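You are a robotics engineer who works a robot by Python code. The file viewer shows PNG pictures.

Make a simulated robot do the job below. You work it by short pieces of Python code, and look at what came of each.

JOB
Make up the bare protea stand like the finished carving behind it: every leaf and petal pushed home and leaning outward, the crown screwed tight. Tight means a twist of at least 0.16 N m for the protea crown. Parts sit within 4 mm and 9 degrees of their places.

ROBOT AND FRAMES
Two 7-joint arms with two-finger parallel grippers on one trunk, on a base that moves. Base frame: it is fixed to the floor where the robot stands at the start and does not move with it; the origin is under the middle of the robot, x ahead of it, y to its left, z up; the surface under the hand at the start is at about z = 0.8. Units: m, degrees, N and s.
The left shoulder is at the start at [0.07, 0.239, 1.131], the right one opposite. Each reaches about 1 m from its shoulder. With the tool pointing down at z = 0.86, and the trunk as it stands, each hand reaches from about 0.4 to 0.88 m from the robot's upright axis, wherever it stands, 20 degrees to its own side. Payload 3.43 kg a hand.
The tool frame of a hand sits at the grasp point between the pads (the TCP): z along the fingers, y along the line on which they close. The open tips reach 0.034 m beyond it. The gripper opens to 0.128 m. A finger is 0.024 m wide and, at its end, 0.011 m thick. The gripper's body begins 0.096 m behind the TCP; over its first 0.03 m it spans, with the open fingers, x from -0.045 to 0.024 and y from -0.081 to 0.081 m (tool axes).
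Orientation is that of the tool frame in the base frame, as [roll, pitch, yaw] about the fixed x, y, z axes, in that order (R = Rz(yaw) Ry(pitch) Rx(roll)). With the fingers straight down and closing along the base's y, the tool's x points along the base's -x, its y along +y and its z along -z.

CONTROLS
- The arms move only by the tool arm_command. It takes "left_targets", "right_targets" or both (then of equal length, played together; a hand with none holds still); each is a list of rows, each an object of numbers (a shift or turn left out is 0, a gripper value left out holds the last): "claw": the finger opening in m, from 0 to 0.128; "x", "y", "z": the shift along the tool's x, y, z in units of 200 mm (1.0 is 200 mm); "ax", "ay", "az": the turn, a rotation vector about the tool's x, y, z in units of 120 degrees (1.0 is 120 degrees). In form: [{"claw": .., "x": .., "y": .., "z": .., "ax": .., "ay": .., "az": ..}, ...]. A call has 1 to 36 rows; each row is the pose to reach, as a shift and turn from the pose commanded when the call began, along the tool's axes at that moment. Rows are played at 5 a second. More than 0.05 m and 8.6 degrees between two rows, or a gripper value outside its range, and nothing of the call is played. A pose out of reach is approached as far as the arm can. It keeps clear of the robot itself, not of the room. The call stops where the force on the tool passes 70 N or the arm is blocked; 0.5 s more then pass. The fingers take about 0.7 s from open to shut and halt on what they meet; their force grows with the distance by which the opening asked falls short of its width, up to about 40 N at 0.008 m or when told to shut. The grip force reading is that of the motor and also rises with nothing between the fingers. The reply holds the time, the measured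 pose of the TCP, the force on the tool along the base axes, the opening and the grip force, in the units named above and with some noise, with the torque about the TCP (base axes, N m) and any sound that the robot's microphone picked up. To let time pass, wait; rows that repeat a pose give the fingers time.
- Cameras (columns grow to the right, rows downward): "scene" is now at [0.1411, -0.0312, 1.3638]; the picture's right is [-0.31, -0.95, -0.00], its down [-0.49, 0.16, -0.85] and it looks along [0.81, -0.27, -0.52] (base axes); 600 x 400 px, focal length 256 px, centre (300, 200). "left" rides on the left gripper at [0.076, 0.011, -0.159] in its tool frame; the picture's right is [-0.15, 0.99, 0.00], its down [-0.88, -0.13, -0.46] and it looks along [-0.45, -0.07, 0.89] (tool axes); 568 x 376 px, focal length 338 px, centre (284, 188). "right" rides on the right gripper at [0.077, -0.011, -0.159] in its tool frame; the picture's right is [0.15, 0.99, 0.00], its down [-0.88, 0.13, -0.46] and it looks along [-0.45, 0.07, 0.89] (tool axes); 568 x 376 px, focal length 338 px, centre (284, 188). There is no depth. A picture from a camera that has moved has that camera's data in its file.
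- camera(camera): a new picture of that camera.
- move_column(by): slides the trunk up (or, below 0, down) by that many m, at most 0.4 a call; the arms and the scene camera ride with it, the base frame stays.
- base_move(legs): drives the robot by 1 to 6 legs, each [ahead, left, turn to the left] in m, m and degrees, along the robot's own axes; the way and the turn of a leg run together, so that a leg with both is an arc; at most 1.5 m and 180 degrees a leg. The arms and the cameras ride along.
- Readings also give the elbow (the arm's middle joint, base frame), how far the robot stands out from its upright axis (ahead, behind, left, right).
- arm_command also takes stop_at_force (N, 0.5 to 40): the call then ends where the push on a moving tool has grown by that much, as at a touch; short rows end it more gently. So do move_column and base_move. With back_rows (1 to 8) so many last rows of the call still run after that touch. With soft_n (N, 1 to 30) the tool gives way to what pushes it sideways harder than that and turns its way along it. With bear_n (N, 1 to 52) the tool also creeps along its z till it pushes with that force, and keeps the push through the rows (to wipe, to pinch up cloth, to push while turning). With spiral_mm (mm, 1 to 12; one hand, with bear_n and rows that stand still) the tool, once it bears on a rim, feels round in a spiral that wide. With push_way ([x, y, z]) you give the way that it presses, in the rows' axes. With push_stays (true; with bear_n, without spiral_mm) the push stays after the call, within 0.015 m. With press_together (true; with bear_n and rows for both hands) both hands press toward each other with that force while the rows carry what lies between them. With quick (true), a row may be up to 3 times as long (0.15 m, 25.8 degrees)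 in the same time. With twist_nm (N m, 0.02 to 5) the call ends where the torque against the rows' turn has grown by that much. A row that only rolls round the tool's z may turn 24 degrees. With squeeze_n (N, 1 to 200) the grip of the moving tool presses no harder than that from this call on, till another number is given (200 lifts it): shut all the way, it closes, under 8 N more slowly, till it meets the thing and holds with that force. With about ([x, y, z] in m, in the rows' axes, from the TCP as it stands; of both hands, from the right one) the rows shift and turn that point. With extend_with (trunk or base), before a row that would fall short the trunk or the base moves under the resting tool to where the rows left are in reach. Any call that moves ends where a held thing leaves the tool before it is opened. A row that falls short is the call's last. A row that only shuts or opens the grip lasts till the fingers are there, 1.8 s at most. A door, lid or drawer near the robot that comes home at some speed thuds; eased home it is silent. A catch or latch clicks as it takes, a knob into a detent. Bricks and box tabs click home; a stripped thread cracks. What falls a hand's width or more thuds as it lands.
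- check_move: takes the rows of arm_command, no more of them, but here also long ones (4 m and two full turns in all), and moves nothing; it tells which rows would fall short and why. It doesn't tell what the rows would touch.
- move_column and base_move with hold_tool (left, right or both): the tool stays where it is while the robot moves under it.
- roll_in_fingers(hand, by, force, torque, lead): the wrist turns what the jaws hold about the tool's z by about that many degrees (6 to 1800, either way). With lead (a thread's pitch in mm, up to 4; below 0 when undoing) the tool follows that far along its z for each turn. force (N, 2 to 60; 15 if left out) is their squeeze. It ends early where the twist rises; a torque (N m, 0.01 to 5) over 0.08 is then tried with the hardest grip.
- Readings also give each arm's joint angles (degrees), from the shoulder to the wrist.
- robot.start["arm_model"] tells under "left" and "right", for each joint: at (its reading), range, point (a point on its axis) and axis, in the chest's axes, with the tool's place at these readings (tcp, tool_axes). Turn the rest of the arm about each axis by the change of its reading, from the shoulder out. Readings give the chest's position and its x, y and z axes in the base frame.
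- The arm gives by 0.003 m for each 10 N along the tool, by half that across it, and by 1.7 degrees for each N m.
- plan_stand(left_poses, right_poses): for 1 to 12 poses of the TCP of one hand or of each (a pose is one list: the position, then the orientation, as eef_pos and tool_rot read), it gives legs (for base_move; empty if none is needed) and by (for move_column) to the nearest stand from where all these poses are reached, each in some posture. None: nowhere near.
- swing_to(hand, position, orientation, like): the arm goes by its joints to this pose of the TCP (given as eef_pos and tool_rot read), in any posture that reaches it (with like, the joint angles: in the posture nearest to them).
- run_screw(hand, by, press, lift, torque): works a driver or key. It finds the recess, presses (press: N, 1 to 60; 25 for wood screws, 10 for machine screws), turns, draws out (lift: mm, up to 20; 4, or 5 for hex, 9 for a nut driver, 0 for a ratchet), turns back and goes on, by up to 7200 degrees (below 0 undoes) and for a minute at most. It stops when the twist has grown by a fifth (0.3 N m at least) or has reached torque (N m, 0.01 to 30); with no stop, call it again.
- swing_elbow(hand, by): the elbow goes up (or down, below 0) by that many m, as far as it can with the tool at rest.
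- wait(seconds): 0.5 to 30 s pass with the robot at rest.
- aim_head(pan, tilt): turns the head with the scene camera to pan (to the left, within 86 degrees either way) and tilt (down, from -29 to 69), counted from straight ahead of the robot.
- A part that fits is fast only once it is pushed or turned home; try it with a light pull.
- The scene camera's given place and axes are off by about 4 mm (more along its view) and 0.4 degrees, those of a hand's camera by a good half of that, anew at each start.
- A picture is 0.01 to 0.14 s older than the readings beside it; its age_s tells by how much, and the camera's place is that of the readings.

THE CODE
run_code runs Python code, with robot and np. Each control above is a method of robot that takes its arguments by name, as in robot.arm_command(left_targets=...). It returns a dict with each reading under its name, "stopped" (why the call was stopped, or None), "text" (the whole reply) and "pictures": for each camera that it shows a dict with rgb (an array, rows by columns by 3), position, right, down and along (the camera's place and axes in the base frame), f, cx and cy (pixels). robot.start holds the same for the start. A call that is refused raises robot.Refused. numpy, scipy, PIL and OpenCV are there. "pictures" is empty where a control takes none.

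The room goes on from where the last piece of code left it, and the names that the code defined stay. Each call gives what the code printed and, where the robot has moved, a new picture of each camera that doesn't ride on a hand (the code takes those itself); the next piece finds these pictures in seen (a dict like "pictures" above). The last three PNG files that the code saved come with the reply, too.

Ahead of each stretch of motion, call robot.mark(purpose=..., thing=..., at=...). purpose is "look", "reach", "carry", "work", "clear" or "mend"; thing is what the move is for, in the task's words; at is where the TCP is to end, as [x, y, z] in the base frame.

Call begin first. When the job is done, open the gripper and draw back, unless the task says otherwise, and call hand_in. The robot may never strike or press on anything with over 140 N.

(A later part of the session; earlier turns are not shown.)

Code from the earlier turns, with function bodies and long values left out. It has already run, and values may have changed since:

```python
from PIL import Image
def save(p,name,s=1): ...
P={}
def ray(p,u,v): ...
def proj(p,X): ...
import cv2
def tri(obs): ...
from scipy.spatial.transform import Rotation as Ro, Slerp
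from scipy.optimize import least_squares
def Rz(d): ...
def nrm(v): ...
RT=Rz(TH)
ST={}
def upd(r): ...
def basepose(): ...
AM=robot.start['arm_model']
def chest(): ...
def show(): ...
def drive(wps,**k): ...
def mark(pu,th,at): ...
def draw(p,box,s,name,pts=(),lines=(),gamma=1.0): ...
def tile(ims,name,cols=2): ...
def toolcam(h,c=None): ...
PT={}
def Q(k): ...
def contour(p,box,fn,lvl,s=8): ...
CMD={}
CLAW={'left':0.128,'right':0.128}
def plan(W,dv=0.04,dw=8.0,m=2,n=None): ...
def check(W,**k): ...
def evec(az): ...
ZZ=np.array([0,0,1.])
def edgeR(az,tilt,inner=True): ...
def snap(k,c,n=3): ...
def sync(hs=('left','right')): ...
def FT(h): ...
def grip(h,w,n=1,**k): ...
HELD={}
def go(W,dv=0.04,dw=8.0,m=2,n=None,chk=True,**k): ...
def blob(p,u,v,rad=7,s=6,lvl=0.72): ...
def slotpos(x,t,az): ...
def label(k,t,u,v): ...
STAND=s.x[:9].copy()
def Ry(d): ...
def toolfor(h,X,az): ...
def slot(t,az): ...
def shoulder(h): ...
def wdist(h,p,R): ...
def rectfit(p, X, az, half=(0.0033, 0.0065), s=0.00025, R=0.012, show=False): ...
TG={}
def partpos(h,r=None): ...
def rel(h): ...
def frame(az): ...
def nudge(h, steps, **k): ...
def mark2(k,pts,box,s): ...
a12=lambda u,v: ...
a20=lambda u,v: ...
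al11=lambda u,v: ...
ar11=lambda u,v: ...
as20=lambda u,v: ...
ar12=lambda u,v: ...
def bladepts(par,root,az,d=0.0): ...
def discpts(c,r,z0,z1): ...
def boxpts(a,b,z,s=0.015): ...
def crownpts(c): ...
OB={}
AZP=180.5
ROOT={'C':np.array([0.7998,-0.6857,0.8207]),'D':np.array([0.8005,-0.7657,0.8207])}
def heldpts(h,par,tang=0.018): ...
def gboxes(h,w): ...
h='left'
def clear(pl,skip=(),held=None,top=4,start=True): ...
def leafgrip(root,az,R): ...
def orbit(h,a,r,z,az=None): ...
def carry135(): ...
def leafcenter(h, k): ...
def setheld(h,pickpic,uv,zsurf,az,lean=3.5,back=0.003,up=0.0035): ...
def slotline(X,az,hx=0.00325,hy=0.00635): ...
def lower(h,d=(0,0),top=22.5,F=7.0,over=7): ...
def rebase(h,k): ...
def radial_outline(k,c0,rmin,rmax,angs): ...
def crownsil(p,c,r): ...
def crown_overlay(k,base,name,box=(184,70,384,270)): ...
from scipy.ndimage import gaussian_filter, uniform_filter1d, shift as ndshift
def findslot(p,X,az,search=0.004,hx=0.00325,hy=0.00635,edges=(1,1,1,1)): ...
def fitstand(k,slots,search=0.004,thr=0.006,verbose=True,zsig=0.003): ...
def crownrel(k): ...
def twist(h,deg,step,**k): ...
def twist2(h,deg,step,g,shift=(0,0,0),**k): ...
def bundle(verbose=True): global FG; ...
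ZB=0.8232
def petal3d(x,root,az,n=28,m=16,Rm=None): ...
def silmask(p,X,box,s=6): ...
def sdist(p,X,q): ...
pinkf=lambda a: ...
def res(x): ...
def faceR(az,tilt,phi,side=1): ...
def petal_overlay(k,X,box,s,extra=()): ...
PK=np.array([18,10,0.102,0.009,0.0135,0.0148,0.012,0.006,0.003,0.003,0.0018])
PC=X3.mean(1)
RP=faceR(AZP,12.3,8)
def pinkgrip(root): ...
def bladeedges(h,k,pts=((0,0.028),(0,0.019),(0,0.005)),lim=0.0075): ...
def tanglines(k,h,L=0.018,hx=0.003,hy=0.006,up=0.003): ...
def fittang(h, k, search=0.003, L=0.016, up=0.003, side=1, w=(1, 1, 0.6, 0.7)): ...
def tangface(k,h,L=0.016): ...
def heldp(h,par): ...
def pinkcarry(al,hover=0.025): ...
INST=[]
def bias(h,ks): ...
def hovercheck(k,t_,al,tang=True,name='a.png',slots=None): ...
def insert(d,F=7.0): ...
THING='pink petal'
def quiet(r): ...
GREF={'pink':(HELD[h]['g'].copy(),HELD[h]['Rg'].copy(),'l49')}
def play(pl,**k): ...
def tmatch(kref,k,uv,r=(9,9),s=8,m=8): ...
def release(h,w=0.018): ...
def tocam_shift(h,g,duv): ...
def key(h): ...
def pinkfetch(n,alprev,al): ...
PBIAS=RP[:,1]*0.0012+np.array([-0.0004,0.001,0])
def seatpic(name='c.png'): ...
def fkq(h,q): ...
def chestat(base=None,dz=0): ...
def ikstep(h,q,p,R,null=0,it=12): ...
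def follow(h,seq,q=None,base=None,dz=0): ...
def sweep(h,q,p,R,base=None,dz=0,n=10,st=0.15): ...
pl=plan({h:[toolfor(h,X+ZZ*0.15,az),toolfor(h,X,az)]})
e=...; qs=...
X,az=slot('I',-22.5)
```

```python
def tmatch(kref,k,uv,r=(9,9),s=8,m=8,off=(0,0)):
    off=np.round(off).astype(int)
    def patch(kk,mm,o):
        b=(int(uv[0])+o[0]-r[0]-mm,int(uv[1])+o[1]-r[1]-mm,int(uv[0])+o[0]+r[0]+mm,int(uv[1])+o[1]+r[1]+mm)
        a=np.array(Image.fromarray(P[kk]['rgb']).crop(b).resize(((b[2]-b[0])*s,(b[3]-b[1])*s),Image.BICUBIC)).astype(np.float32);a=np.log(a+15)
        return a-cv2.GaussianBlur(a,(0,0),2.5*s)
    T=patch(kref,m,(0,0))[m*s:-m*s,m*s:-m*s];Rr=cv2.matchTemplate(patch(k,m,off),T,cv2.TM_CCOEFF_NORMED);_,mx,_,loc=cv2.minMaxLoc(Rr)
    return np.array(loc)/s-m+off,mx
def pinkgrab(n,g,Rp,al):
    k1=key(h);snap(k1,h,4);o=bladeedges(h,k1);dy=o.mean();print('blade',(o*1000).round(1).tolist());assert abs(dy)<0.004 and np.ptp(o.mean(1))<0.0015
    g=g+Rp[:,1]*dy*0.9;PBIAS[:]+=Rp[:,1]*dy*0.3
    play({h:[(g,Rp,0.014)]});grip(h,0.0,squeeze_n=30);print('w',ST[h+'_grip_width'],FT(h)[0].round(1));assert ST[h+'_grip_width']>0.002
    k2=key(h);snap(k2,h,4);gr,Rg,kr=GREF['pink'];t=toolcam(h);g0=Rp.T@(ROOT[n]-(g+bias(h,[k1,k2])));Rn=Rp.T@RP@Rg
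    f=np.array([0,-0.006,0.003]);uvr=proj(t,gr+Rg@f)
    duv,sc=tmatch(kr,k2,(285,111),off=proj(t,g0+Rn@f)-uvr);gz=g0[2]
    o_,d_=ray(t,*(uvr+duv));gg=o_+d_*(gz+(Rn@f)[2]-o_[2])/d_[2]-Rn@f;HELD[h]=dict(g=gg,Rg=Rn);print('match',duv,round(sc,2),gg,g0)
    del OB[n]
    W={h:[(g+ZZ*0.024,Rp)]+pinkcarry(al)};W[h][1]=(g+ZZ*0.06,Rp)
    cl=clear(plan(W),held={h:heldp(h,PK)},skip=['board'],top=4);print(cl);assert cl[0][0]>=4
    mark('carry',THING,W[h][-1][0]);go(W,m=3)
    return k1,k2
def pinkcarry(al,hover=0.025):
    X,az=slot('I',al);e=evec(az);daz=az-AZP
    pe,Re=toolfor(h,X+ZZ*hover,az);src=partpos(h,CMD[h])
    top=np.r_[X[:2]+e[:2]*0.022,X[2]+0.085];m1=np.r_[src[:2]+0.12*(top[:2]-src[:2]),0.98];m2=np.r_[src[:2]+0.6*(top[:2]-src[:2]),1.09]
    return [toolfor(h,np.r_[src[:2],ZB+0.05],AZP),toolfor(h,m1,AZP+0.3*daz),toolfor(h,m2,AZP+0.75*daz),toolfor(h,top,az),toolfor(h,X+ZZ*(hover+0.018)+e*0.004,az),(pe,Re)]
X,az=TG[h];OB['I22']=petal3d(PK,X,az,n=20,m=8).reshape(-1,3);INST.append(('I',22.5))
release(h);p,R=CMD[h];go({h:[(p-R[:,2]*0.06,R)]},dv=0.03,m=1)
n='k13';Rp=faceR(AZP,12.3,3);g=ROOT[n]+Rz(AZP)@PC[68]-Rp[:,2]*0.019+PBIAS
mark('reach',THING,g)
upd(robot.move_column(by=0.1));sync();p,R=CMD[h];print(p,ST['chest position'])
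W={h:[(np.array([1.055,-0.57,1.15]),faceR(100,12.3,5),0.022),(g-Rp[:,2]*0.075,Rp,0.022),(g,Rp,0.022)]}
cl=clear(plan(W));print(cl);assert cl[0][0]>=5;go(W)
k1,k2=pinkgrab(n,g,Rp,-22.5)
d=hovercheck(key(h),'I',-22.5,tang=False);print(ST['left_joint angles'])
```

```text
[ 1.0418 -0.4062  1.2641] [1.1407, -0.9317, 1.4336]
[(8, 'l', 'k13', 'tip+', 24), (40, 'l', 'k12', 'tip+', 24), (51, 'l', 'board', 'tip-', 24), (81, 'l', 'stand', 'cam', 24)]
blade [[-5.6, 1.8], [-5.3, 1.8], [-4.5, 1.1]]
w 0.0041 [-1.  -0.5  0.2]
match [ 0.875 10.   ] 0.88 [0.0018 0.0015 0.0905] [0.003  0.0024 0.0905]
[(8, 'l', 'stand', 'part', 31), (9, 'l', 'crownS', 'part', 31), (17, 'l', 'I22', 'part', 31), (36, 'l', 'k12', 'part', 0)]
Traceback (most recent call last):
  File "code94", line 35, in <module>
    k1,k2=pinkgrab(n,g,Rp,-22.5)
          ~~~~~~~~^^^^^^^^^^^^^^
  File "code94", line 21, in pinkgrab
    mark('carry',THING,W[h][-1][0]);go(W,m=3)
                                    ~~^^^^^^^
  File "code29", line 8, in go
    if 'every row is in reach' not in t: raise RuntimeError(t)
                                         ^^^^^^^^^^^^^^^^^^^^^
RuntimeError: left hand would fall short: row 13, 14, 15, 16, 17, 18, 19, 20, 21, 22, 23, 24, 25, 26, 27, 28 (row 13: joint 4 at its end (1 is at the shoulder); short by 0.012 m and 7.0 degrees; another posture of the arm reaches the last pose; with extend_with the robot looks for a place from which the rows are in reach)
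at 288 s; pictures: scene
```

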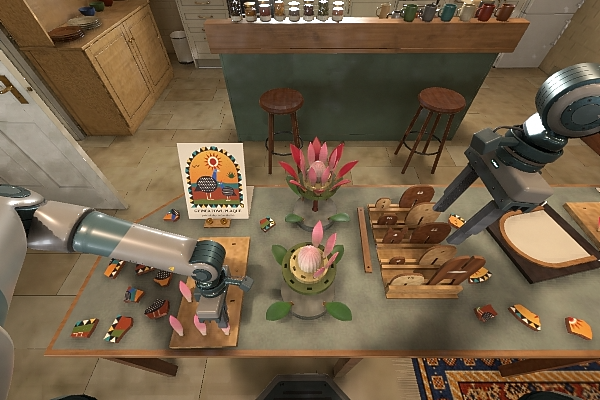

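```python
al=-22.5;X,az=slot('I',al);e=evec(az);daz=az-AZP;g=CMD[h][0]
W={h:[(g+ZZ*0.024,Rp),(g+ZZ*0.06,Rp),toolfor(h,np.array([1.06,-0.64,0.97]),AZP+0.2*daz),toolfor(h,np.array([1.0,-0.54,1.07]),AZP+0.65*daz),toolfor(h,np.r_[X[:2]+e[:2]*0.006+[0,-0.012],X[2]+0.095],AZP+0.95*daz),toolfor(h,X+ZZ*0.05+e*0.002,az),toolfor(h,X+ZZ*0.025,az)]}
pl=plan(W,m=3);print(np.round([wdist(h,a,b) for a,b,_ in pl[h]],3));cl=clear(pl,held={h:heldp(h,PK)},skip=['board'],top=4);print(cl);assert cl[0][0]>=5
go(W,m=3)
d=hovercheck(key(h),'I',-22.5,tang=False);print(ST['left_joint angles'])
```

```text
[0.426 0.413 0.395 0.381 0.373 0.368 0.365 0.362 0.359 0.356 0.354 0.353 0.351 0.35  0.348 0.347 0.346 0.344 0.343 0.341 0.339 0.336 0.334 0.333 0.332 0.333
 0.335 0.341 0.349 0.354 0.357]
[(8, 'l', 'stand', 'part', 31), (9, 'l', 'crownS', 'part', 31), (17, 'l', 'I22', 'part', 31), (36, 'l', 'k12', 'part', 0)]
l67 dxyz mm [-0.33  0.63  0.77] dyaw -0.09 n 7 / 7 rms 0.1
slot - tang foot (rad,tan,up) [ 0.04 -0.31 -8.7 ] part rot [0.3 0.2 0. ]
[101.0, 14.0, -115.7, 137.5, -112.5, 65.9, -165.4]
at 295 s; pictures: scene, a.png
```

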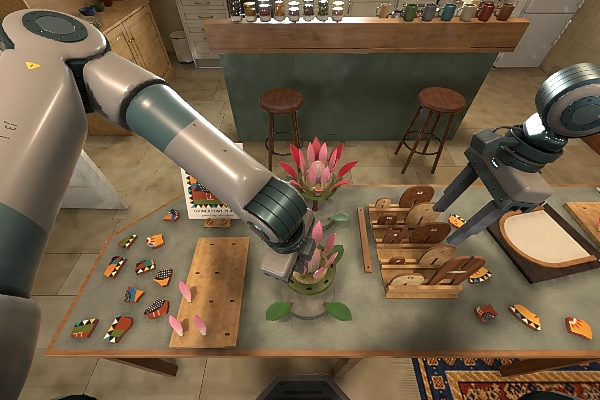

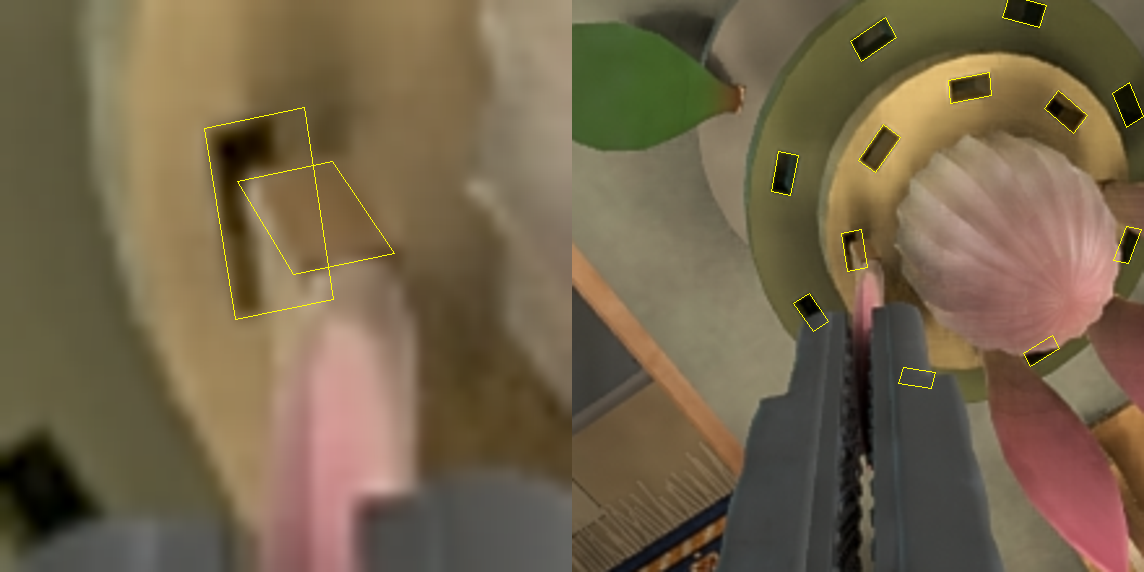

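```python
rest=insert(d+[0.3,0,0]);seatpic('c.png');assert rest<3.5
def pinkcarry(al,hover=0.025):
    X,az=slot('I',al);e=evec(az);daz=az-AZP;src=partpos(h,CMD[h])
    top=np.r_[X[:2]+e[:2]*0.02,X[2]+0.075]
    m1=np.r_[src[:2]+0.15*(top[:2]-src[:2]),0.975];m2=np.r_[src[:2]+0.6*(top[:2]-src[:2]),1.075];m1[0]=min(m1[0],1.06);m2[0]=min(m2[0],1.0)
    return [toolfor(h,np.r_[src[:2],ZB+0.05],AZP),toolfor(h,m1,AZP+0.25*daz),toolfor(h,m2,AZP+0.72*daz),toolfor(h,top,az),toolfor(h,X+ZZ*(hover+0.018)+e*0.004,az),toolfor(h,X+ZZ*hover,az)]
def pinknext(n,alprev,al):
    X,az=TG[h];nm='I%d'%(alprev%360);OB[nm]=petal3d(PK,X,az,n=20,m=8).reshape(-1,3)
    if ('I',alprev%360) not in INST: INST.append(('I',alprev%360))
    p,R=CMD[h];g=pinkgrip(ROOT[n])+PBIAS;daz=AZP-az;up=p-R[:,2]*0.06
    m1=np.r_[up[:2]+0.35*(g[:2]-up[:2]),1.165];m1[0]=min(m1[0],1.02);m2=np.r_[up[:2]+0.8*(g[:2]-up[:2]),1.08];m2[0]=min(m2[0],1.04)
    W={h:[(up,R,0.018),(m1,faceR(az+0.4*daz,12.3,8),0.02),(m2,faceR(az+0.8*daz,12.3,8),0.022),(g-RP[:,2]*0.07,RP,0.022),(g,RP,0.022)]}
    c0=CLAW[h];CLAW[h]=0.018;pl=plan(W);cl=clear(pl,top=4);CLAW[h]=c0;print(cl,min(wdist(h,a,b) for a,b,_ in pl[h]));assert all(c[0]>=4 or c[2] in(n,nm) for c in cl)
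    release(h);mark('reach',THING,g);go(W)
    pinkgrab(n,g,RP,al)
    return hovercheck(key(h),'I',al,tang=False)
d=pinknext('k12',-22.5,292.5);print(ST['left_joint angles'])
```

```text
['stopped in row 16 (left hand): the force on the tool changed by as much as was asked; the commanded pose now l']
stop at commanded foot depth 20.4 root above surface 1.5 F [ 0.5  0.4 -1.3]
[(3, 'l', 'I337', 'tip-', 2), (7, 'l', 'k12', 'tip+', 31), (16, 'l', 'crownS', 'tip+', 0), (20, 'l', 'I22', 'tip+', 0)] 0.31320990967900536
blade [[-4.1, 2.9], [-3.7, 2.7], [-2.8, 2.6]]
w 0.0046 [ 1.  -0.3  0. ]
match [-0.375 -0.625] 0.8 [0.0102 0.0017 0.0905] [0.0109 0.0021 0.0905]
[(7, 'l', 'stand', 'part', 19), (9, 'l', 'crownS', 'part', 19), (17, 'l', 'I337', 'part', 19), (38, 'l', 'k11', 'part', 0)]
l71 dxyz mm [-0.96  0.23  0.56] dyaw -0.14 n 5 / 5 rms 0.16
slot - tang foot (rad,tan,up) [-1.45 -0.99 -5.38] part rot [-0.  -0.4  0.3]
[86.9, 29.8, -100.2, 129.0, -98.3, 69.8, 120.8]
at 314 s; pictures: scene, c.png, a.png
```

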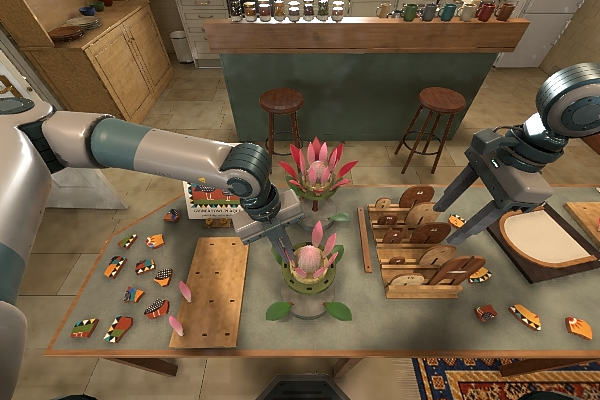

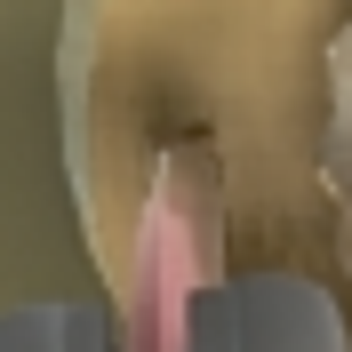

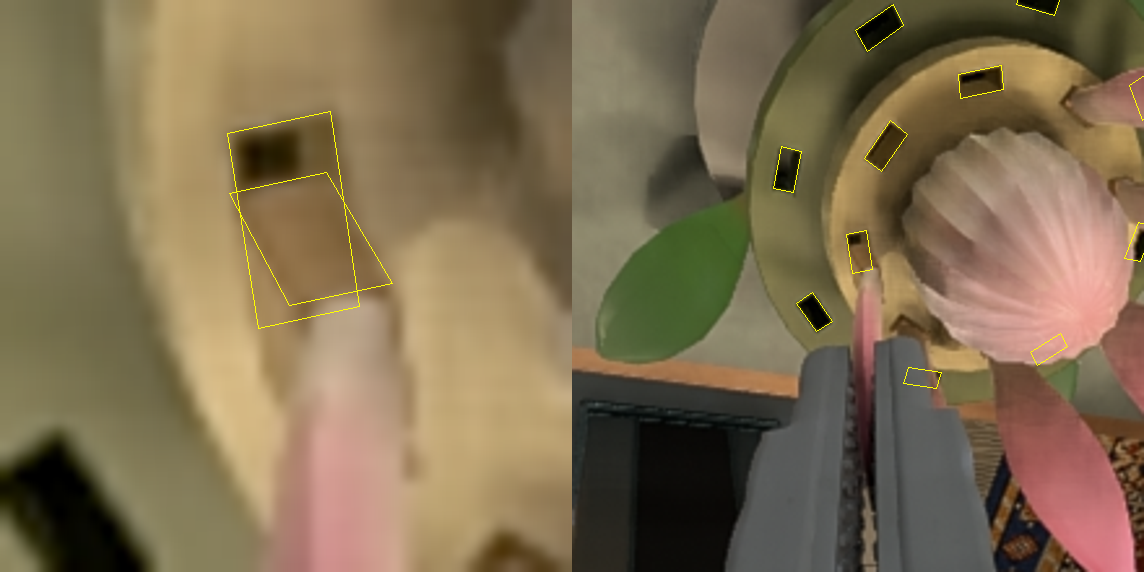

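```python
rest=insert(d+[0.25,-0.1,0]);seatpic('c.png');assert rest<3.5
d=pinknext('k11',292.5,247.5);print(ST['left_joint angles'])
```

```text
['stopped in row 16 (left hand): the force on the tool changed by as much as was asked; the commanded pose now l']
stop at commanded foot depth 21.6 root above surface -1.3 F [-0.3  0.3  0.3]
[(1, 'l', 'I292', 'tip-', 2), (7, 'l', 'k11', 'tip+', 20), (16, 'l', 'crownS', 'tip+', 0), (17, 'l', 'I337', 'tip+', 0)] 0.3765758800011053
blade [[-3.7, 3.8], [-3.2, 4.0], [-2.4, 2.3]]
w 0.0042 [-0.   0.1 -0.4]
match [ 0.   -1.25] 0.88 [0.0101 0.002  0.0926] [0.0111 0.0034 0.0926]
[(7, 'l', 'stand', 'part', 16), (9, 'l', 'crownS', 'part', 16), (16, 'l', 'I292', 'part', 16), (48, 'l', 'I157', 'part', 16)]
l75 dxyz mm [0.09 0.05 0.43] dyaw -0.02 n 4 / 4 rms 0.16
slot - tang foot (rad,tan,up) [-0.07 -1.14 -9.6 ] part rot [ 0.1 -0.4 -0.3]
[88.8, 25.4, -99.7, 114.1, -83.6, 75.5, 62.5]
at 329 s; pictures: scene, c.png, a.png
```

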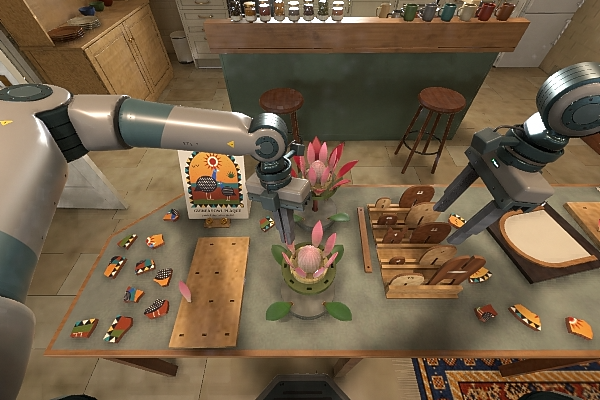

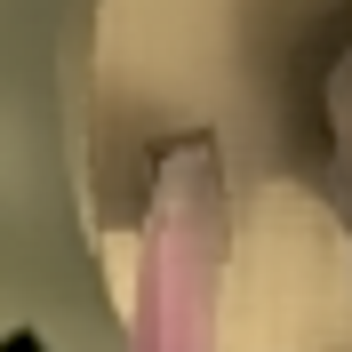

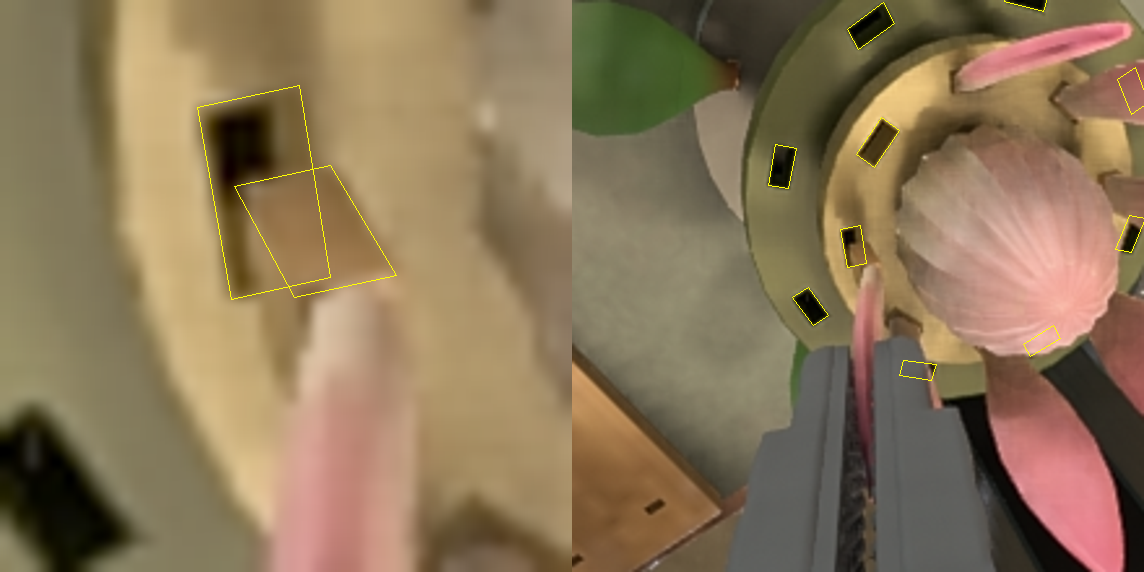

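```python
rest=insert(d+[0.1,0,0]);seatpic('c.png');assert rest<3.5
def pinknext(n,alprev,al):
    X,az=TG[h];nm='I%d'%(alprev%360);OB[nm]=petal3d(PK,X,az,n=20,m=8).reshape(-1,3)
    if ('I',alprev%360) not in INST: INST.append(('I',alprev%360))
    p,R=CMD[h];g=pinkgrip(ROOT[n])+PBIAS;daz=AZP-az;up=p-R[:,2]*0.068
    m1=np.r_[up[:2]+0.35*(g[:2]-up[:2]),1.165];m1[0]=min(m1[0],1.02);m2=np.r_[up[:2]+0.8*(g[:2]-up[:2]),1.08];m2[0]=min(m2[0],1.04)
    W={h:[(p-R[:,2]*0.045,R,0.018),(up,R,0.018),(m1,faceR(az+0.4*daz,12.3,8),0.02),(m2,faceR(az+0.8*daz,12.3,8),0.022),(g-RP[:,2]*0.07,RP,0.022),(g,RP,0.022)]}
    c0=CLAW[h];CLAW[h]=0.018;pl=plan(W);cl=clear(pl,top=4);CLAW[h]=c0;print(cl,min(wdist(h,a,b) for a,b,_ in pl[h]));assert all(c[0]>=4 or c[2] in(n,nm) for c in cl)
    release(h);mark('reach',THING,g);go(W)
    pinkgrab(n,g,RP,al)
    return hovercheck(key(h),'I',al,tang=False)
d=pinknext('k21',247.5,202.5);print(ST['left_joint angles'])
```

```text
['stopped in row 16 (left hand): the force on the tool changed by as much as was asked; the commanded pose now l']
stop at commanded foot depth 20.4 root above surface -0.6 F [0.3 0.9 0.6]
[(4, 'l', 'I247', 'tip-', 0), (6, 'l', 'k21', 'tip+', 15), (17, 'l', 'I292', 'tip+', 0), (17, 'l', 'crownS', 'tip+', 0)] 0.43984933948748767
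blade [[-4.8, 2.1], [-4.5, 1.9], [-3.6, 1.9]]
w 0.0043 [-0.1  0.8  0.3]
match [0.75 5.75] 0.92 [0.0052 0.0019 0.0914] [0.0057 0.0016 0.0914]
[(7, 'l', 'stand', 'part', 16), (9, 'l', 'crownS', 'part', 16), (12, 'l', 'I247', 'part', 13), (17, 'l', 'I157', 'part', 16)]
l79 dxyz mm [-0.99  0.43  0.56] dyaw -0.08 n 4 / 4 rms 0.11
slot - tang foot (rad,tan,up) [ 0.74  0.81 -8.07] part rot [-0.4 -0.1  0.4]
[87.3, 14.6, -98.1, 100.5, -82.0, 85.8, 16.2]
at 344 s; pictures: scene, c.png, a.png
```

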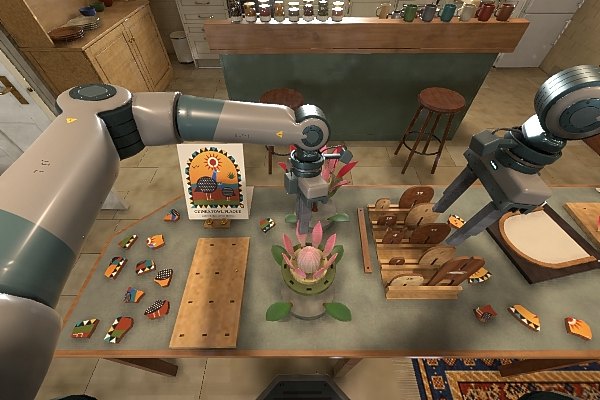

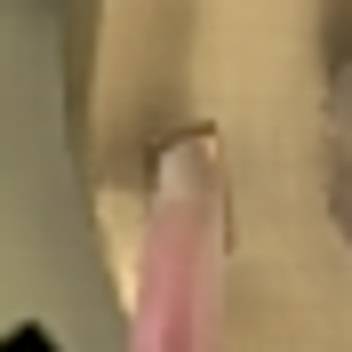

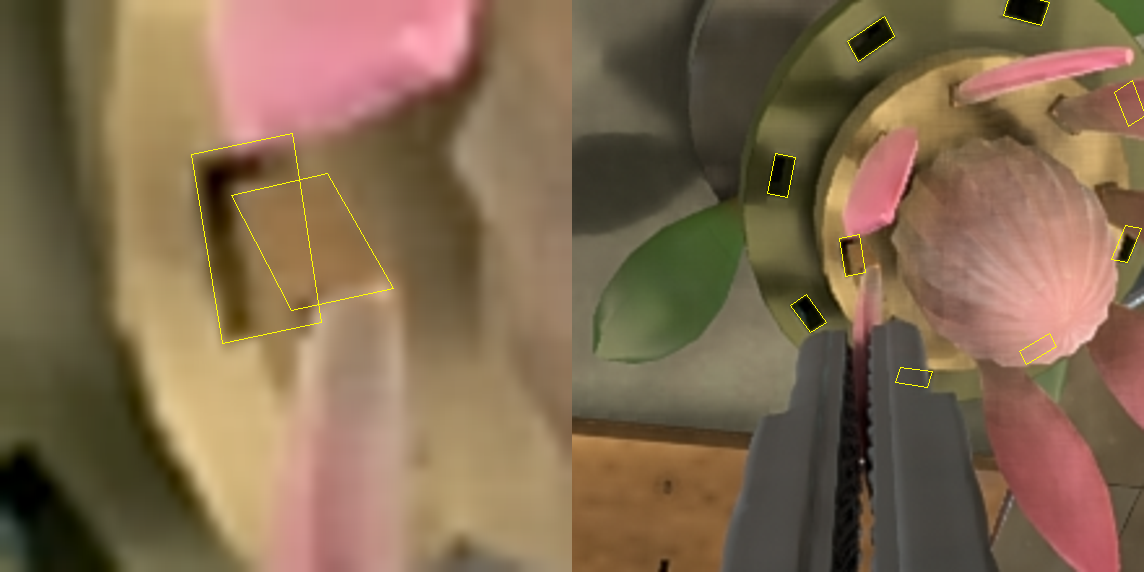

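```python
rest=insert(d);seatpic('c.png');assert rest<3.5
X,az=TG[h];OB['I202']=petal3d(PK,X,az,n=20,m=8).reshape(-1,3);INST.append(('I',202.5))
print({n:PT[n].round(4).tolist() for n in PT if n[0] in 'pcAB'})
AZR=179.4
for i in(1,2,3):
    for j in(1,2,3):
        if (i,j)!=(3,3): ROOT['r%d%d'%(i,j)]=np.array([0.7562,0.6838,ZB])+Rz(-0.6)@np.array([(3-i)*0.095,(j-1)*0.0655,0])
redf=lambda a:(a[...,0]-a[...,1])/(a[...,0]+a[...,1]+10)
x0=np.array([22,54,0.112,0.010,0.017,0.019,0.014,0.007,0.003,0.003,0.0018])
VIEW=[('l1','r31',AZR),('l1','r32',AZR),('l1','r22',AZR),('s1','r31',AZR),('s1','r22',AZR),('s1','r12',AZR),('sLT','r31',AZR),('sLT','r21',AZR),('sLT','r11',AZR),('sceneT','r11',AZR),('sceneT','r21',AZR)]
for a in(180,135,90,225): ROOT['f%d'%a]=np.array([0.652,-0.379,STAND[6]])+evec(a-0.6)*0.0628;VIEW.append(('rightT','f%d'%a,a-0.6))
DD=[]
for k,n,az in VIEW:
    X=petal3d(x0,ROOT[n],az);uv=proj(Q(k),X.reshape(-1,3));box=tuple(np.r_[np.floor(uv.min(0))-5,np.ceil(uv.max(0))+5].astype(int))
    q=np.vstack(contour(P[k],box,redf,0.33,6))[::7];q=q[np.abs(sdist(Q(k),X,q))<(2.5 if k!='rightT' else 5)]
    q=q[np.linalg.norm(q-proj(Q(k),ROOT[n]),axis=1)>(5 if k!='rightT' else 12)];DD.append((k,n,az,q,box))
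def mk(x,i):
    k,n,az,q,box=DD[i];e=x[9+2*i:11+2*i];return petal3d(np.r_[x[:8],x0[8:]],ROOT[n]+[e[0],e[1],0],az,n=12,Rm=Rz(az)@Ry(x[8] if n[0]=='f' else 0))
def res(x): return np.r_[np.concatenate([sdist(Q(DD[i][0]),mk(x,i),DD[i][3])/0.5 for i in range(len(DD))]),x[9:]/0.0005]
s=least_squares(res,np.r_[x0[:8],-2,np.zeros(2*len(DD))],x_scale=np.r_[2,2,[0.001]*6,1,[0.001]*(2*len(DD))],loss='soft_l1',max_nfev=15);RK=np.r_[s.x[:8],x0[8:]];print(RK,s.x[8],(s.x[9:].reshape(-1,2)*1000).round(1).tolist())
tile([petal_overlay(DD[i][0],mk(s.x,i),DD[i][4],10 if DD[i][0]!='rightT' else 4) for i in(0,3,6,9,11,14)],'a.png',3)
```

```text
['stopped in row 17 (left hand): the force on the tool changed by as much as was asked; the commanded pose now l']
stop at commanded foot depth 21.6 root above surface -0.5 F [-0.4  1.2  0.5]
{'Aroot': [0.65, 0.7094, 0.8219], 'Atip': [0.5557, 0.7108, 0.8948], 'Broot': [0.651, 0.789, 0.8212], 'Btip': [0.5565, 0.7905, 0.8944], 'cornerFL': [0.98, 0.8407, 0.822], 'cornerFR': [0.9764, 0.6515, 0.8236], 'cornerNL': [0.6204, 0.845, 0.82], 'cornerNR': [0.6177, 0.6552, 0.822], 'p1root': [0.7583, 0.6814, 0.8219], 'p1tip': [0.6877, 0.684, 0.9135], 'p2tip': [0.6877, 0.7489, 0.9141], 'p3tip': [0.7827, 0.6831, 0.9124], 'p6tip': [0.8781, 0.6826, 0.9112], 'crown': [0.9051, -0.66, 0.8968]}
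[20.1324 58.2748  0.1082  0.0067  0.018   0.0197  0.0155  0.0084  0.003   0.003   0.0018] -1.9876798556646016 [[0.6, -1.3], [0.6, -0.7], [0.7, -0.6], [-0.8, -0.1], [-0.5, -0.1], [-0.3, -2.7], [-0.0, 0.0], [0.1, -0.0], [0.1, -0.8], [-0.1, -0.0], [-0.1, 0.2], [0.6, -4.6], [1.4, -2.7], [3.1, -1.3], [3.2, -5.0]]
at 348 s; pictures: scene, c.png, a.png
```

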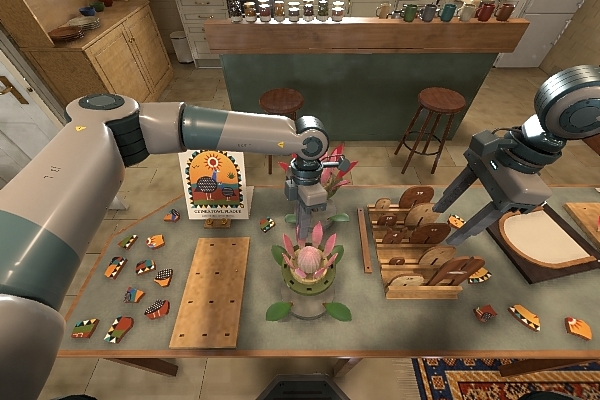

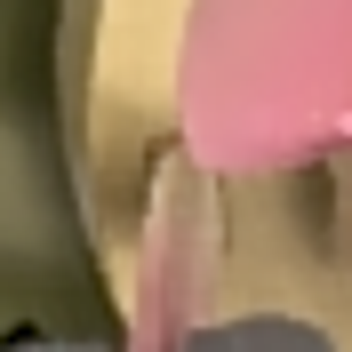

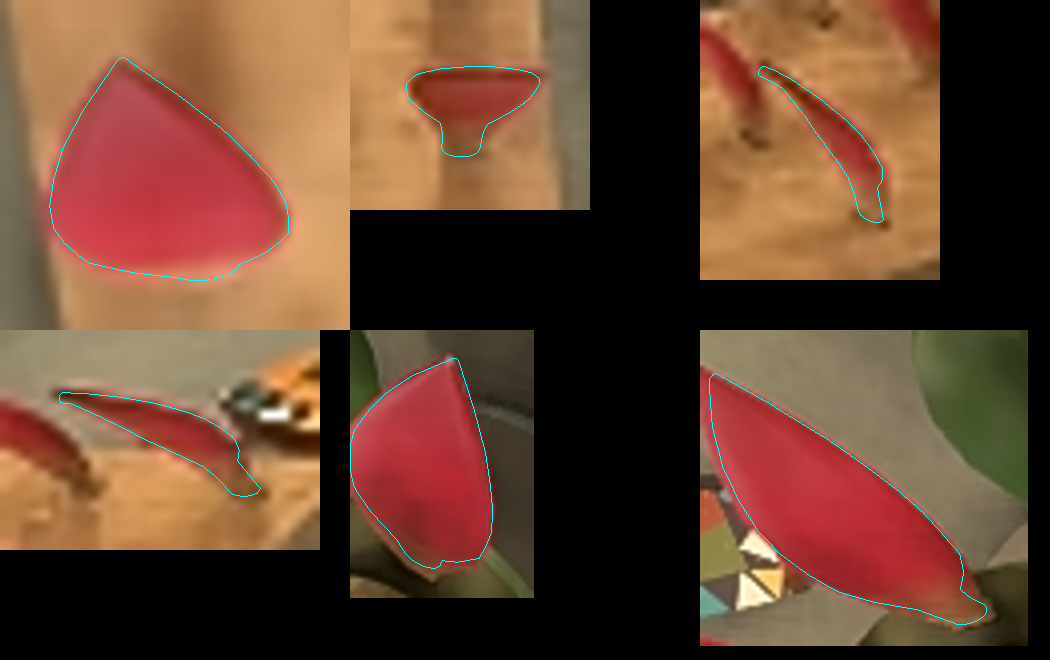

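```python
RK=np.array([20,58,0.110,0.0095,0.018,0.020,0.016,0.008,0.003,0.003,0.0018])
RC=petal3d(RK,np.zeros(3),0,n=101).mean(1);print(RC[[48,100]])
RE=edgeR(AZR,25)
def redgrip(root): return root+Rz(AZR)@RC[48]-RE[:,2]*0.016
for n in list(ROOT):
    if n[0]=='r': ROOT[n][1]-=0.0012;OB[n]=petal3d(RK,ROOT[n],AZR,n=20,m=8).reshape(-1,3)
RG0=dict(g=-RE.T@redgrip(np.zeros(3)),Rg=RE.T@Rz(AZR)@Ry(2.2));print(RG0['g'])
def heldr(h): 
    pts=np.vstack([petal3d(RK,np.zeros(3),0,n=14,m=8,Rm=Ry(-2.2)).reshape(-1,3),[[x,y,z] for x in(-.003,.003) for y in(-.006,.006) for z in(-0.018,-0.009)]]);return HELD[h]['g']+pts@HELD[h]['Rg'].T
Hs=HELD['right'];HELD['right']=dict(RG0)
for a in(135,225): X,az=slot('O',a);OB['tmp%d'%a]=petal3d(RK,X,az,n=20,m=8).reshape(-1,3)
X,az=slot('O',180);e=evec(az)
print(clear({'right':[(*toolfor('right',X+ZZ*z+e*r,az),0.052) for r,z in[(0,0),(0,.022),(.008,.024),(.015,.05),(.025,.1),(.025,.15)]]},held={'right':heldr('right')},start=False,top=8,skip=['stand']))
p,R=toolfor('right',X,az);print(clear({'right':[(p-R[:,2]*s,R,0.052) for s in np.arange(0,0.1,0.01)]},start=False,top=5))
del OB['tmp135'],OB['tmp225']
print('tail',tri([(Q('l1'),230+668/5,20+1065/5),(Q('s1'),275,146.2)]))
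OB['skel']=boxpts((0.83,0.89),(0.855,1.3),(0.82,0.92));OB['card']=np.array([[0.712-0.151*f,b,0.805+0.262*f] for f in np.linspace(0,1,20) for b in np.linspace(0.866,1.3,25)]);OB['rboard']=boxpts((0.62,0.98),(0.653,0.843),(ZB,ZB+1e-4))
```

```text
[[ 0.0256 -0.      0.0494]
 [ 0.068  -0.      0.0874]]
[0.0023 0.     0.0716]
[(7, 'r', 'tmp135', 'tip-', 0), (7, 'r', 'tmp225', 'tip+', 0), (16, 'r', 'I157', 'tip-', 1), (16, 'r', 'I202', 'tip+', 1), (29, 'r', 'crownS', 'part', 1), (35, 'r', 'I112', 'tip-', 1), (36, 'r', 'I247', 'tip+', 1), (49, 'r', 'finished', 'motor', 0)]
[(7, 'r', 'tmp135', 'tip-', 0), (7, 'r', 'tmp225', 'tip+', 0), (21, 'r', 'I157', 'tip-', 0), (21, 'r', 'I202', 'tip+', 0), (28, 'r', 'stand', 'tip+', 0)]
tail (array([0.882 , 0.8337, 0.9137]), [0.00020525854467281205, 0.0002052585446729673])
at 348 s; pictures: none, as the robot has not moved
```

```python
def rob(ahead,left,z,b=None):
    b=basepose() if b is None else b;return np.r_[np.array(b[:2])+(evec(b[2])*ahead+evec(b[2]+90)*left)[:2],z]
h='left';p,R=CMD[h];Rr=CMD['right'][1]
W={'left':[(p-R[:,2]*0.045,R,0.018),(p-R[:,2]*0.07,R,0.018),(rob(0.55,0.15,1.27),edgeR(250,16),0.035),(rob(0.60,0.36,1.35),edgeR(200,25),0.052)],
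'right':[(rob(0.47,-0.20,1.31),edgeR(125,14),0.06),(rob(0.55,0.02,1.35),RE,0.052)]}
CLAW[h]=0.018;pl=plan(W);print(clear(pl));print([round(np.linalg.norm(a[0]-b[0]),2) for a,b in zip(pl['left'],pl['right'])]);check(W)
release('left');mark('reach','red petals',redgrip(ROOT['r23']))
go(W);upd(robot.move_column(by=-0.1));sync();show()
snap('r80','right',5);snap('s80','scene',5);save(P['r80'],'a.png',2)
```

```text
[(3, 'l', 'I202', 'tip-', 1), (16, 'l', 'I157', 'tip+', 0), (18, 'l', 'crownS', 'tip+', 0), (20, 'l', 'I247', 'tip+', 0)]
[np.float64(0.32), np.float64(0.31), np.float64(0.29), np.float64(0.28), np.float64(0.28), np.float64(0.29), np.float64(0.3), np.float64(0.31), np.float64(0.31), np.float64(0.32), np.float64(0.32), np.float64(0.33), np.float64(0.33), np.float64(0.34), np.float64(0.34), np.float64(0.34)]
16 every row is in reach
t 355.5 stopped None base [  1.4149  -0.4382 179.7   ] chestz 1.3404
left [ 0.8129 -0.7954  1.2509] F [ 1.0986 -0.8504  0.    ] w 0.0522 0.2 q [108.0, 45.9, -101.4, 75.8, -58.5, 110.2, -126.4]
right [ 0.867  -0.4547  1.2526] F [-0.0534 -0.6687  0.7   ] w 0.052 0.0 q [108.3, 10.2, -99.1, 78.9, -48.5, 97.3, -111.3]
at 355 s; pictures: scene, a.png
```

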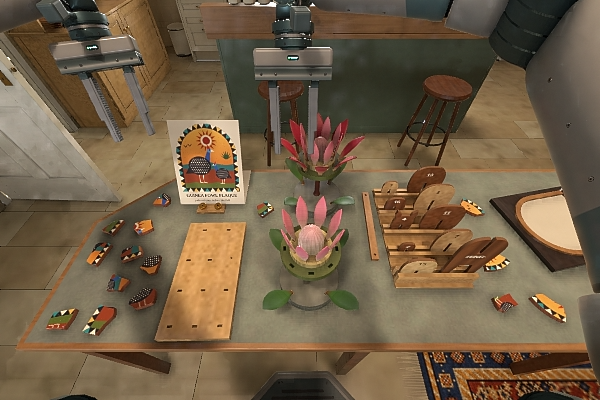

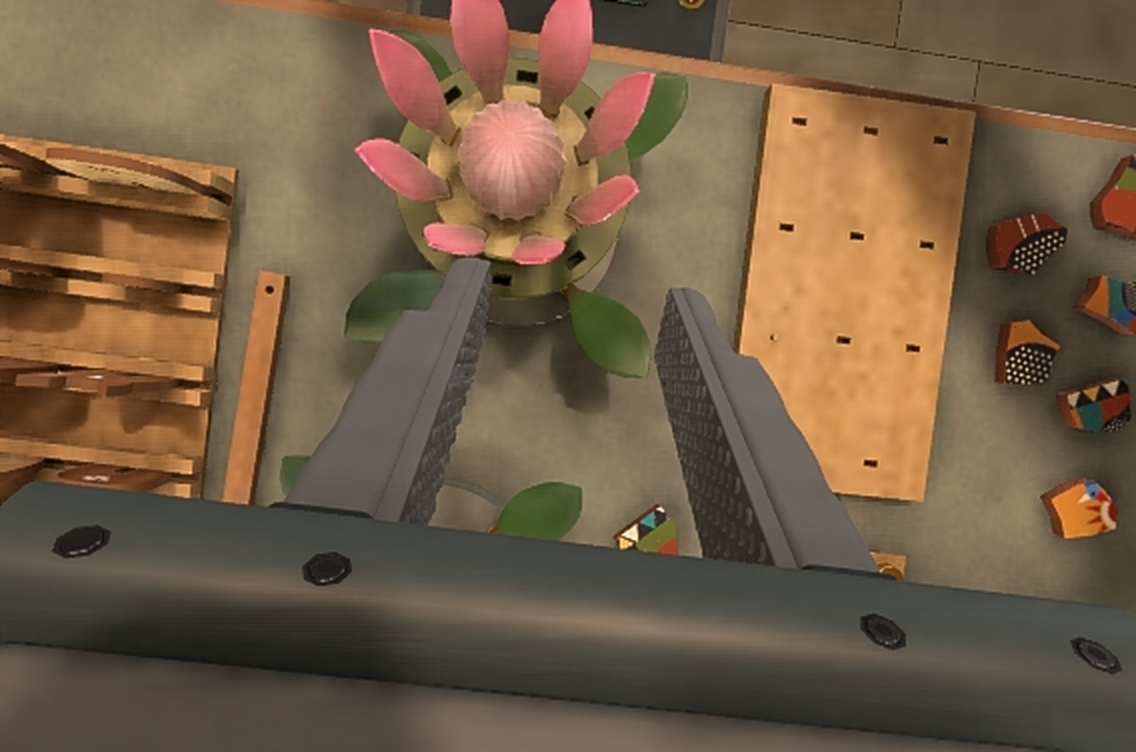

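```python
drive([(1.55,-0.29,180),(1.55,0.70,180),(1.39,0.90,180)]);sync();show()
snap('r81','right',5);snap('l81','left',5);snap('s81','scene',5)
def redlines(): 
    o=[]
    for n in OB:
        if n[0]=='r' and n[1] in '123': X=petal3d(RK,ROOT[n],AZR);o+=[X[:,4],X[:,12]]
    return o
draw(Q('r81'),(100,0,500,270),3,'a.png',lines=redlines());draw(Q('s81'),(180,170,380,330),6,'b.png')
```

```text
t 364.1 stopped None base [  1.3768   0.9118 180.4   ] chestz 1.3458
left [0.7809 0.5462 1.2517] F [0.221  0.5207 0.4   ] w 0.0522 0.0 q [107.7, 46.1, -101.5, 76.0, -58.8, 109.8, -126.5]
right [0.8305 0.887  1.2534] F [ 0.0571 -0.4083  0.    ] w 0.052 0.0 q [108.0, 10.1, -99.3, 79.1, -48.7, 97.0, -111.3]
at 364 s; pictures: scene, a.png, b.png
```

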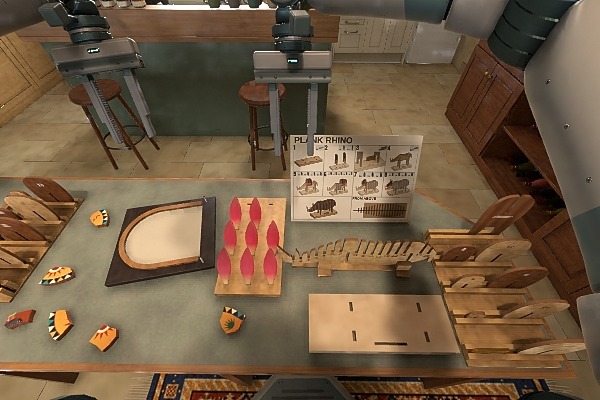

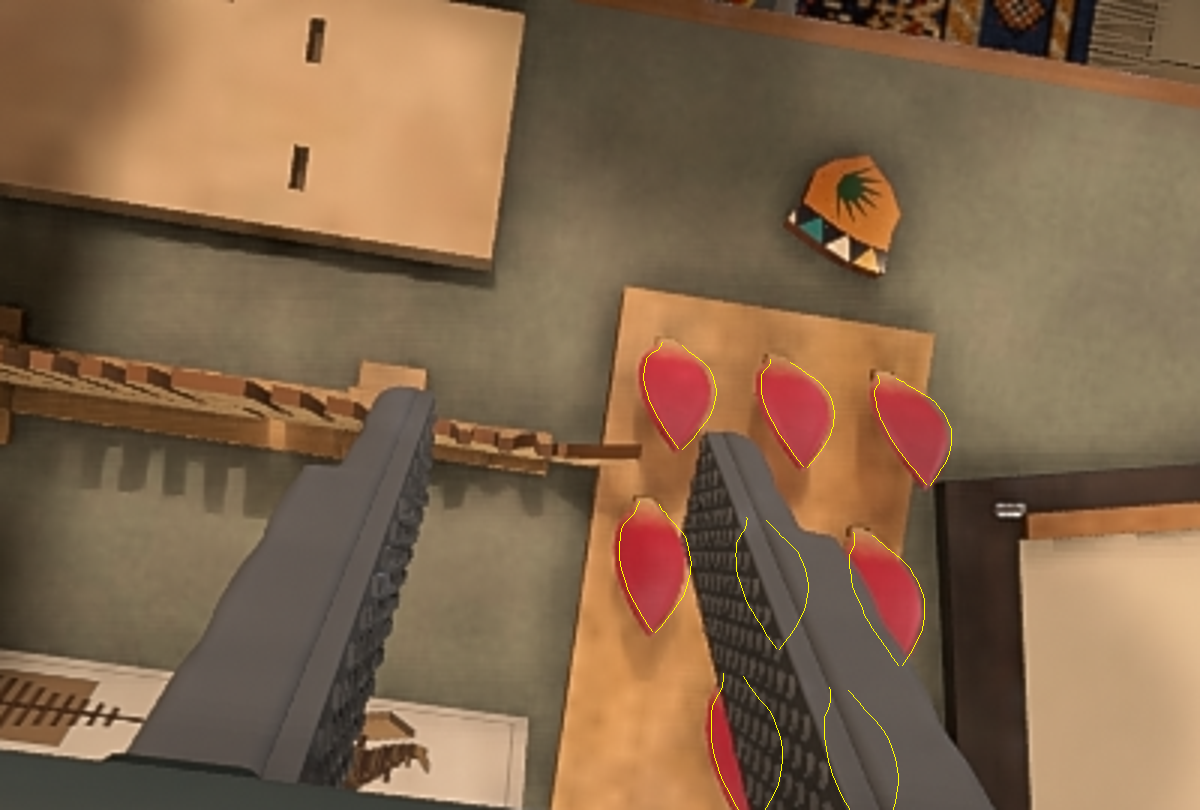

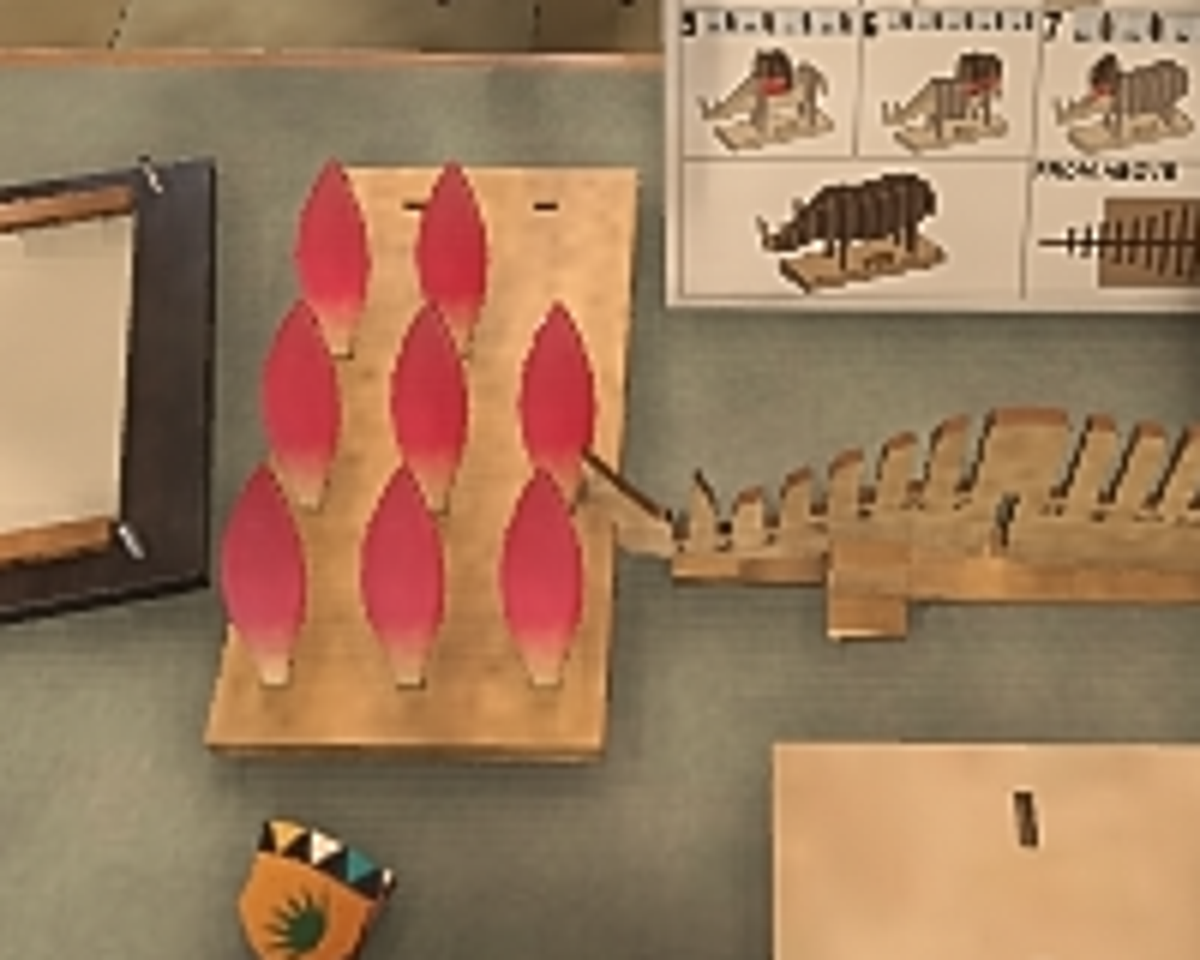

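```python
Xh,e_=tri([(Q('r81'),100+641/3,452/3),(Q('s81'),180+585/6,170+452/6),(Q('l1'),230+668/5,20+1065/5),(Q('s1'),275,146.2)]);print(Xh,e_)
def onplane(k,u,v,a): o,d=ray(Q(k),u,v);return o+d*(a-o[0])/d[0]
hp=[onplane('s81',180+u/6,170+v/6,Xh[0]+0.003) for u,v in[(585,458),(590,500),(620,552),(670,555),(672,525),(697,478),(720,545),(750,495),(800,478),(850,458),(950,425),(1030,415)]];print(np.array(hp))
OB['skel']=np.vstack([np.linspace(a,b,12)+[da,0,0] for a,b in list(zip(hp,hp[1:]))+[(hp[0],hp[4])] for da in(0,-0.006)])
def redcenter(h,k):
    t=toolcam(h);ys=np.arange(-0.025,0.025,0.0001);o=[]
    for x in(-0.002,0,0.002):
        uv=proj(t,np.c_[np.full_like(ys,x),ys,np.full_like(ys,0.016)])-0.5
        a=cv2.remap(P[k]['rgb'],uv[None,:,0].astype(np.float32),uv[None,:,1].astype(np.float32),cv2.INTER_LINEAR)[0].astype(float)
        g=gaussian_filter((a[:,0]-a[:,1])/(a[:,0]+a[:,1]+10),3);dg=np.gradient(g)
        i=(np.abs(ys+0.02)<0.0045);j=(np.abs(ys-0.02)<0.0045);o.append((ys[i][np.argmax(dg[i])],ys[j][np.argmin(dg[j])]))
    return np.array(o)
THING='red petal'
h='right';n='r23';g=redgrip(ROOT[n])+[0,0.0005,0]
W={h:[(g-RE[:,2]*0.09+[0.01,0.01,0.03],RE,0.052),(g-RE[:,2]*0.045,RE,0.052),(g,RE,0.052)]}
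cl=clear(plan(W),top=5);print(cl);assert cl[0][0]>=4
mark('reach',THING,g);go(W)
snap('r82','right',5);o=redcenter(h,'r82');print(o*1000,o.mean()*1000)
tile([draw(Q('r82'),(224,90,354,260),5,None),petal_overlay('r82',petal3d(RK,ROOT[n],AZR),(224,90,354,260),5,[slotline(ROOT[n],AZR)])],'a.png')
```

```text
[0.8762 0.8334 0.9182] [0.001416971497594283, 0.0013781505540431597, 0.002142864444178434, 0.0011781063886130527]
[[0.8792 0.8349 0.9175]
 [0.8792 0.8344 0.8762]
 [0.8792 0.8462 0.8199]
 [0.8792 0.8721 0.8164]
 [0.8792 0.8741 0.8499]
 [0.8792 0.8874 0.8983]
 [0.8792 0.8983 0.8279]
 [0.8792 0.9131 0.8814]
 [0.8792 0.937  0.8984]
 [0.8792 0.9598 0.9176]
 [0.8792 1.0035 0.9477]
 [0.8792 1.0386 0.9564]]
[(6, 'r', 'r23', 'tip+', 12), (7, 'r', 'r22', 'fin+', 12), (28, 'r', 'skel', 'tip-', 12), (29, 'r', 'rboard', 'tip-', 12), (56, 'r', 'r12', 'fin+', 12)]
[[-21.3  20.1]
 [-21.3  19.9]
 [-20.7  19. ]] -0.716666666666815
at 367 s; pictures: scene, a.png
```

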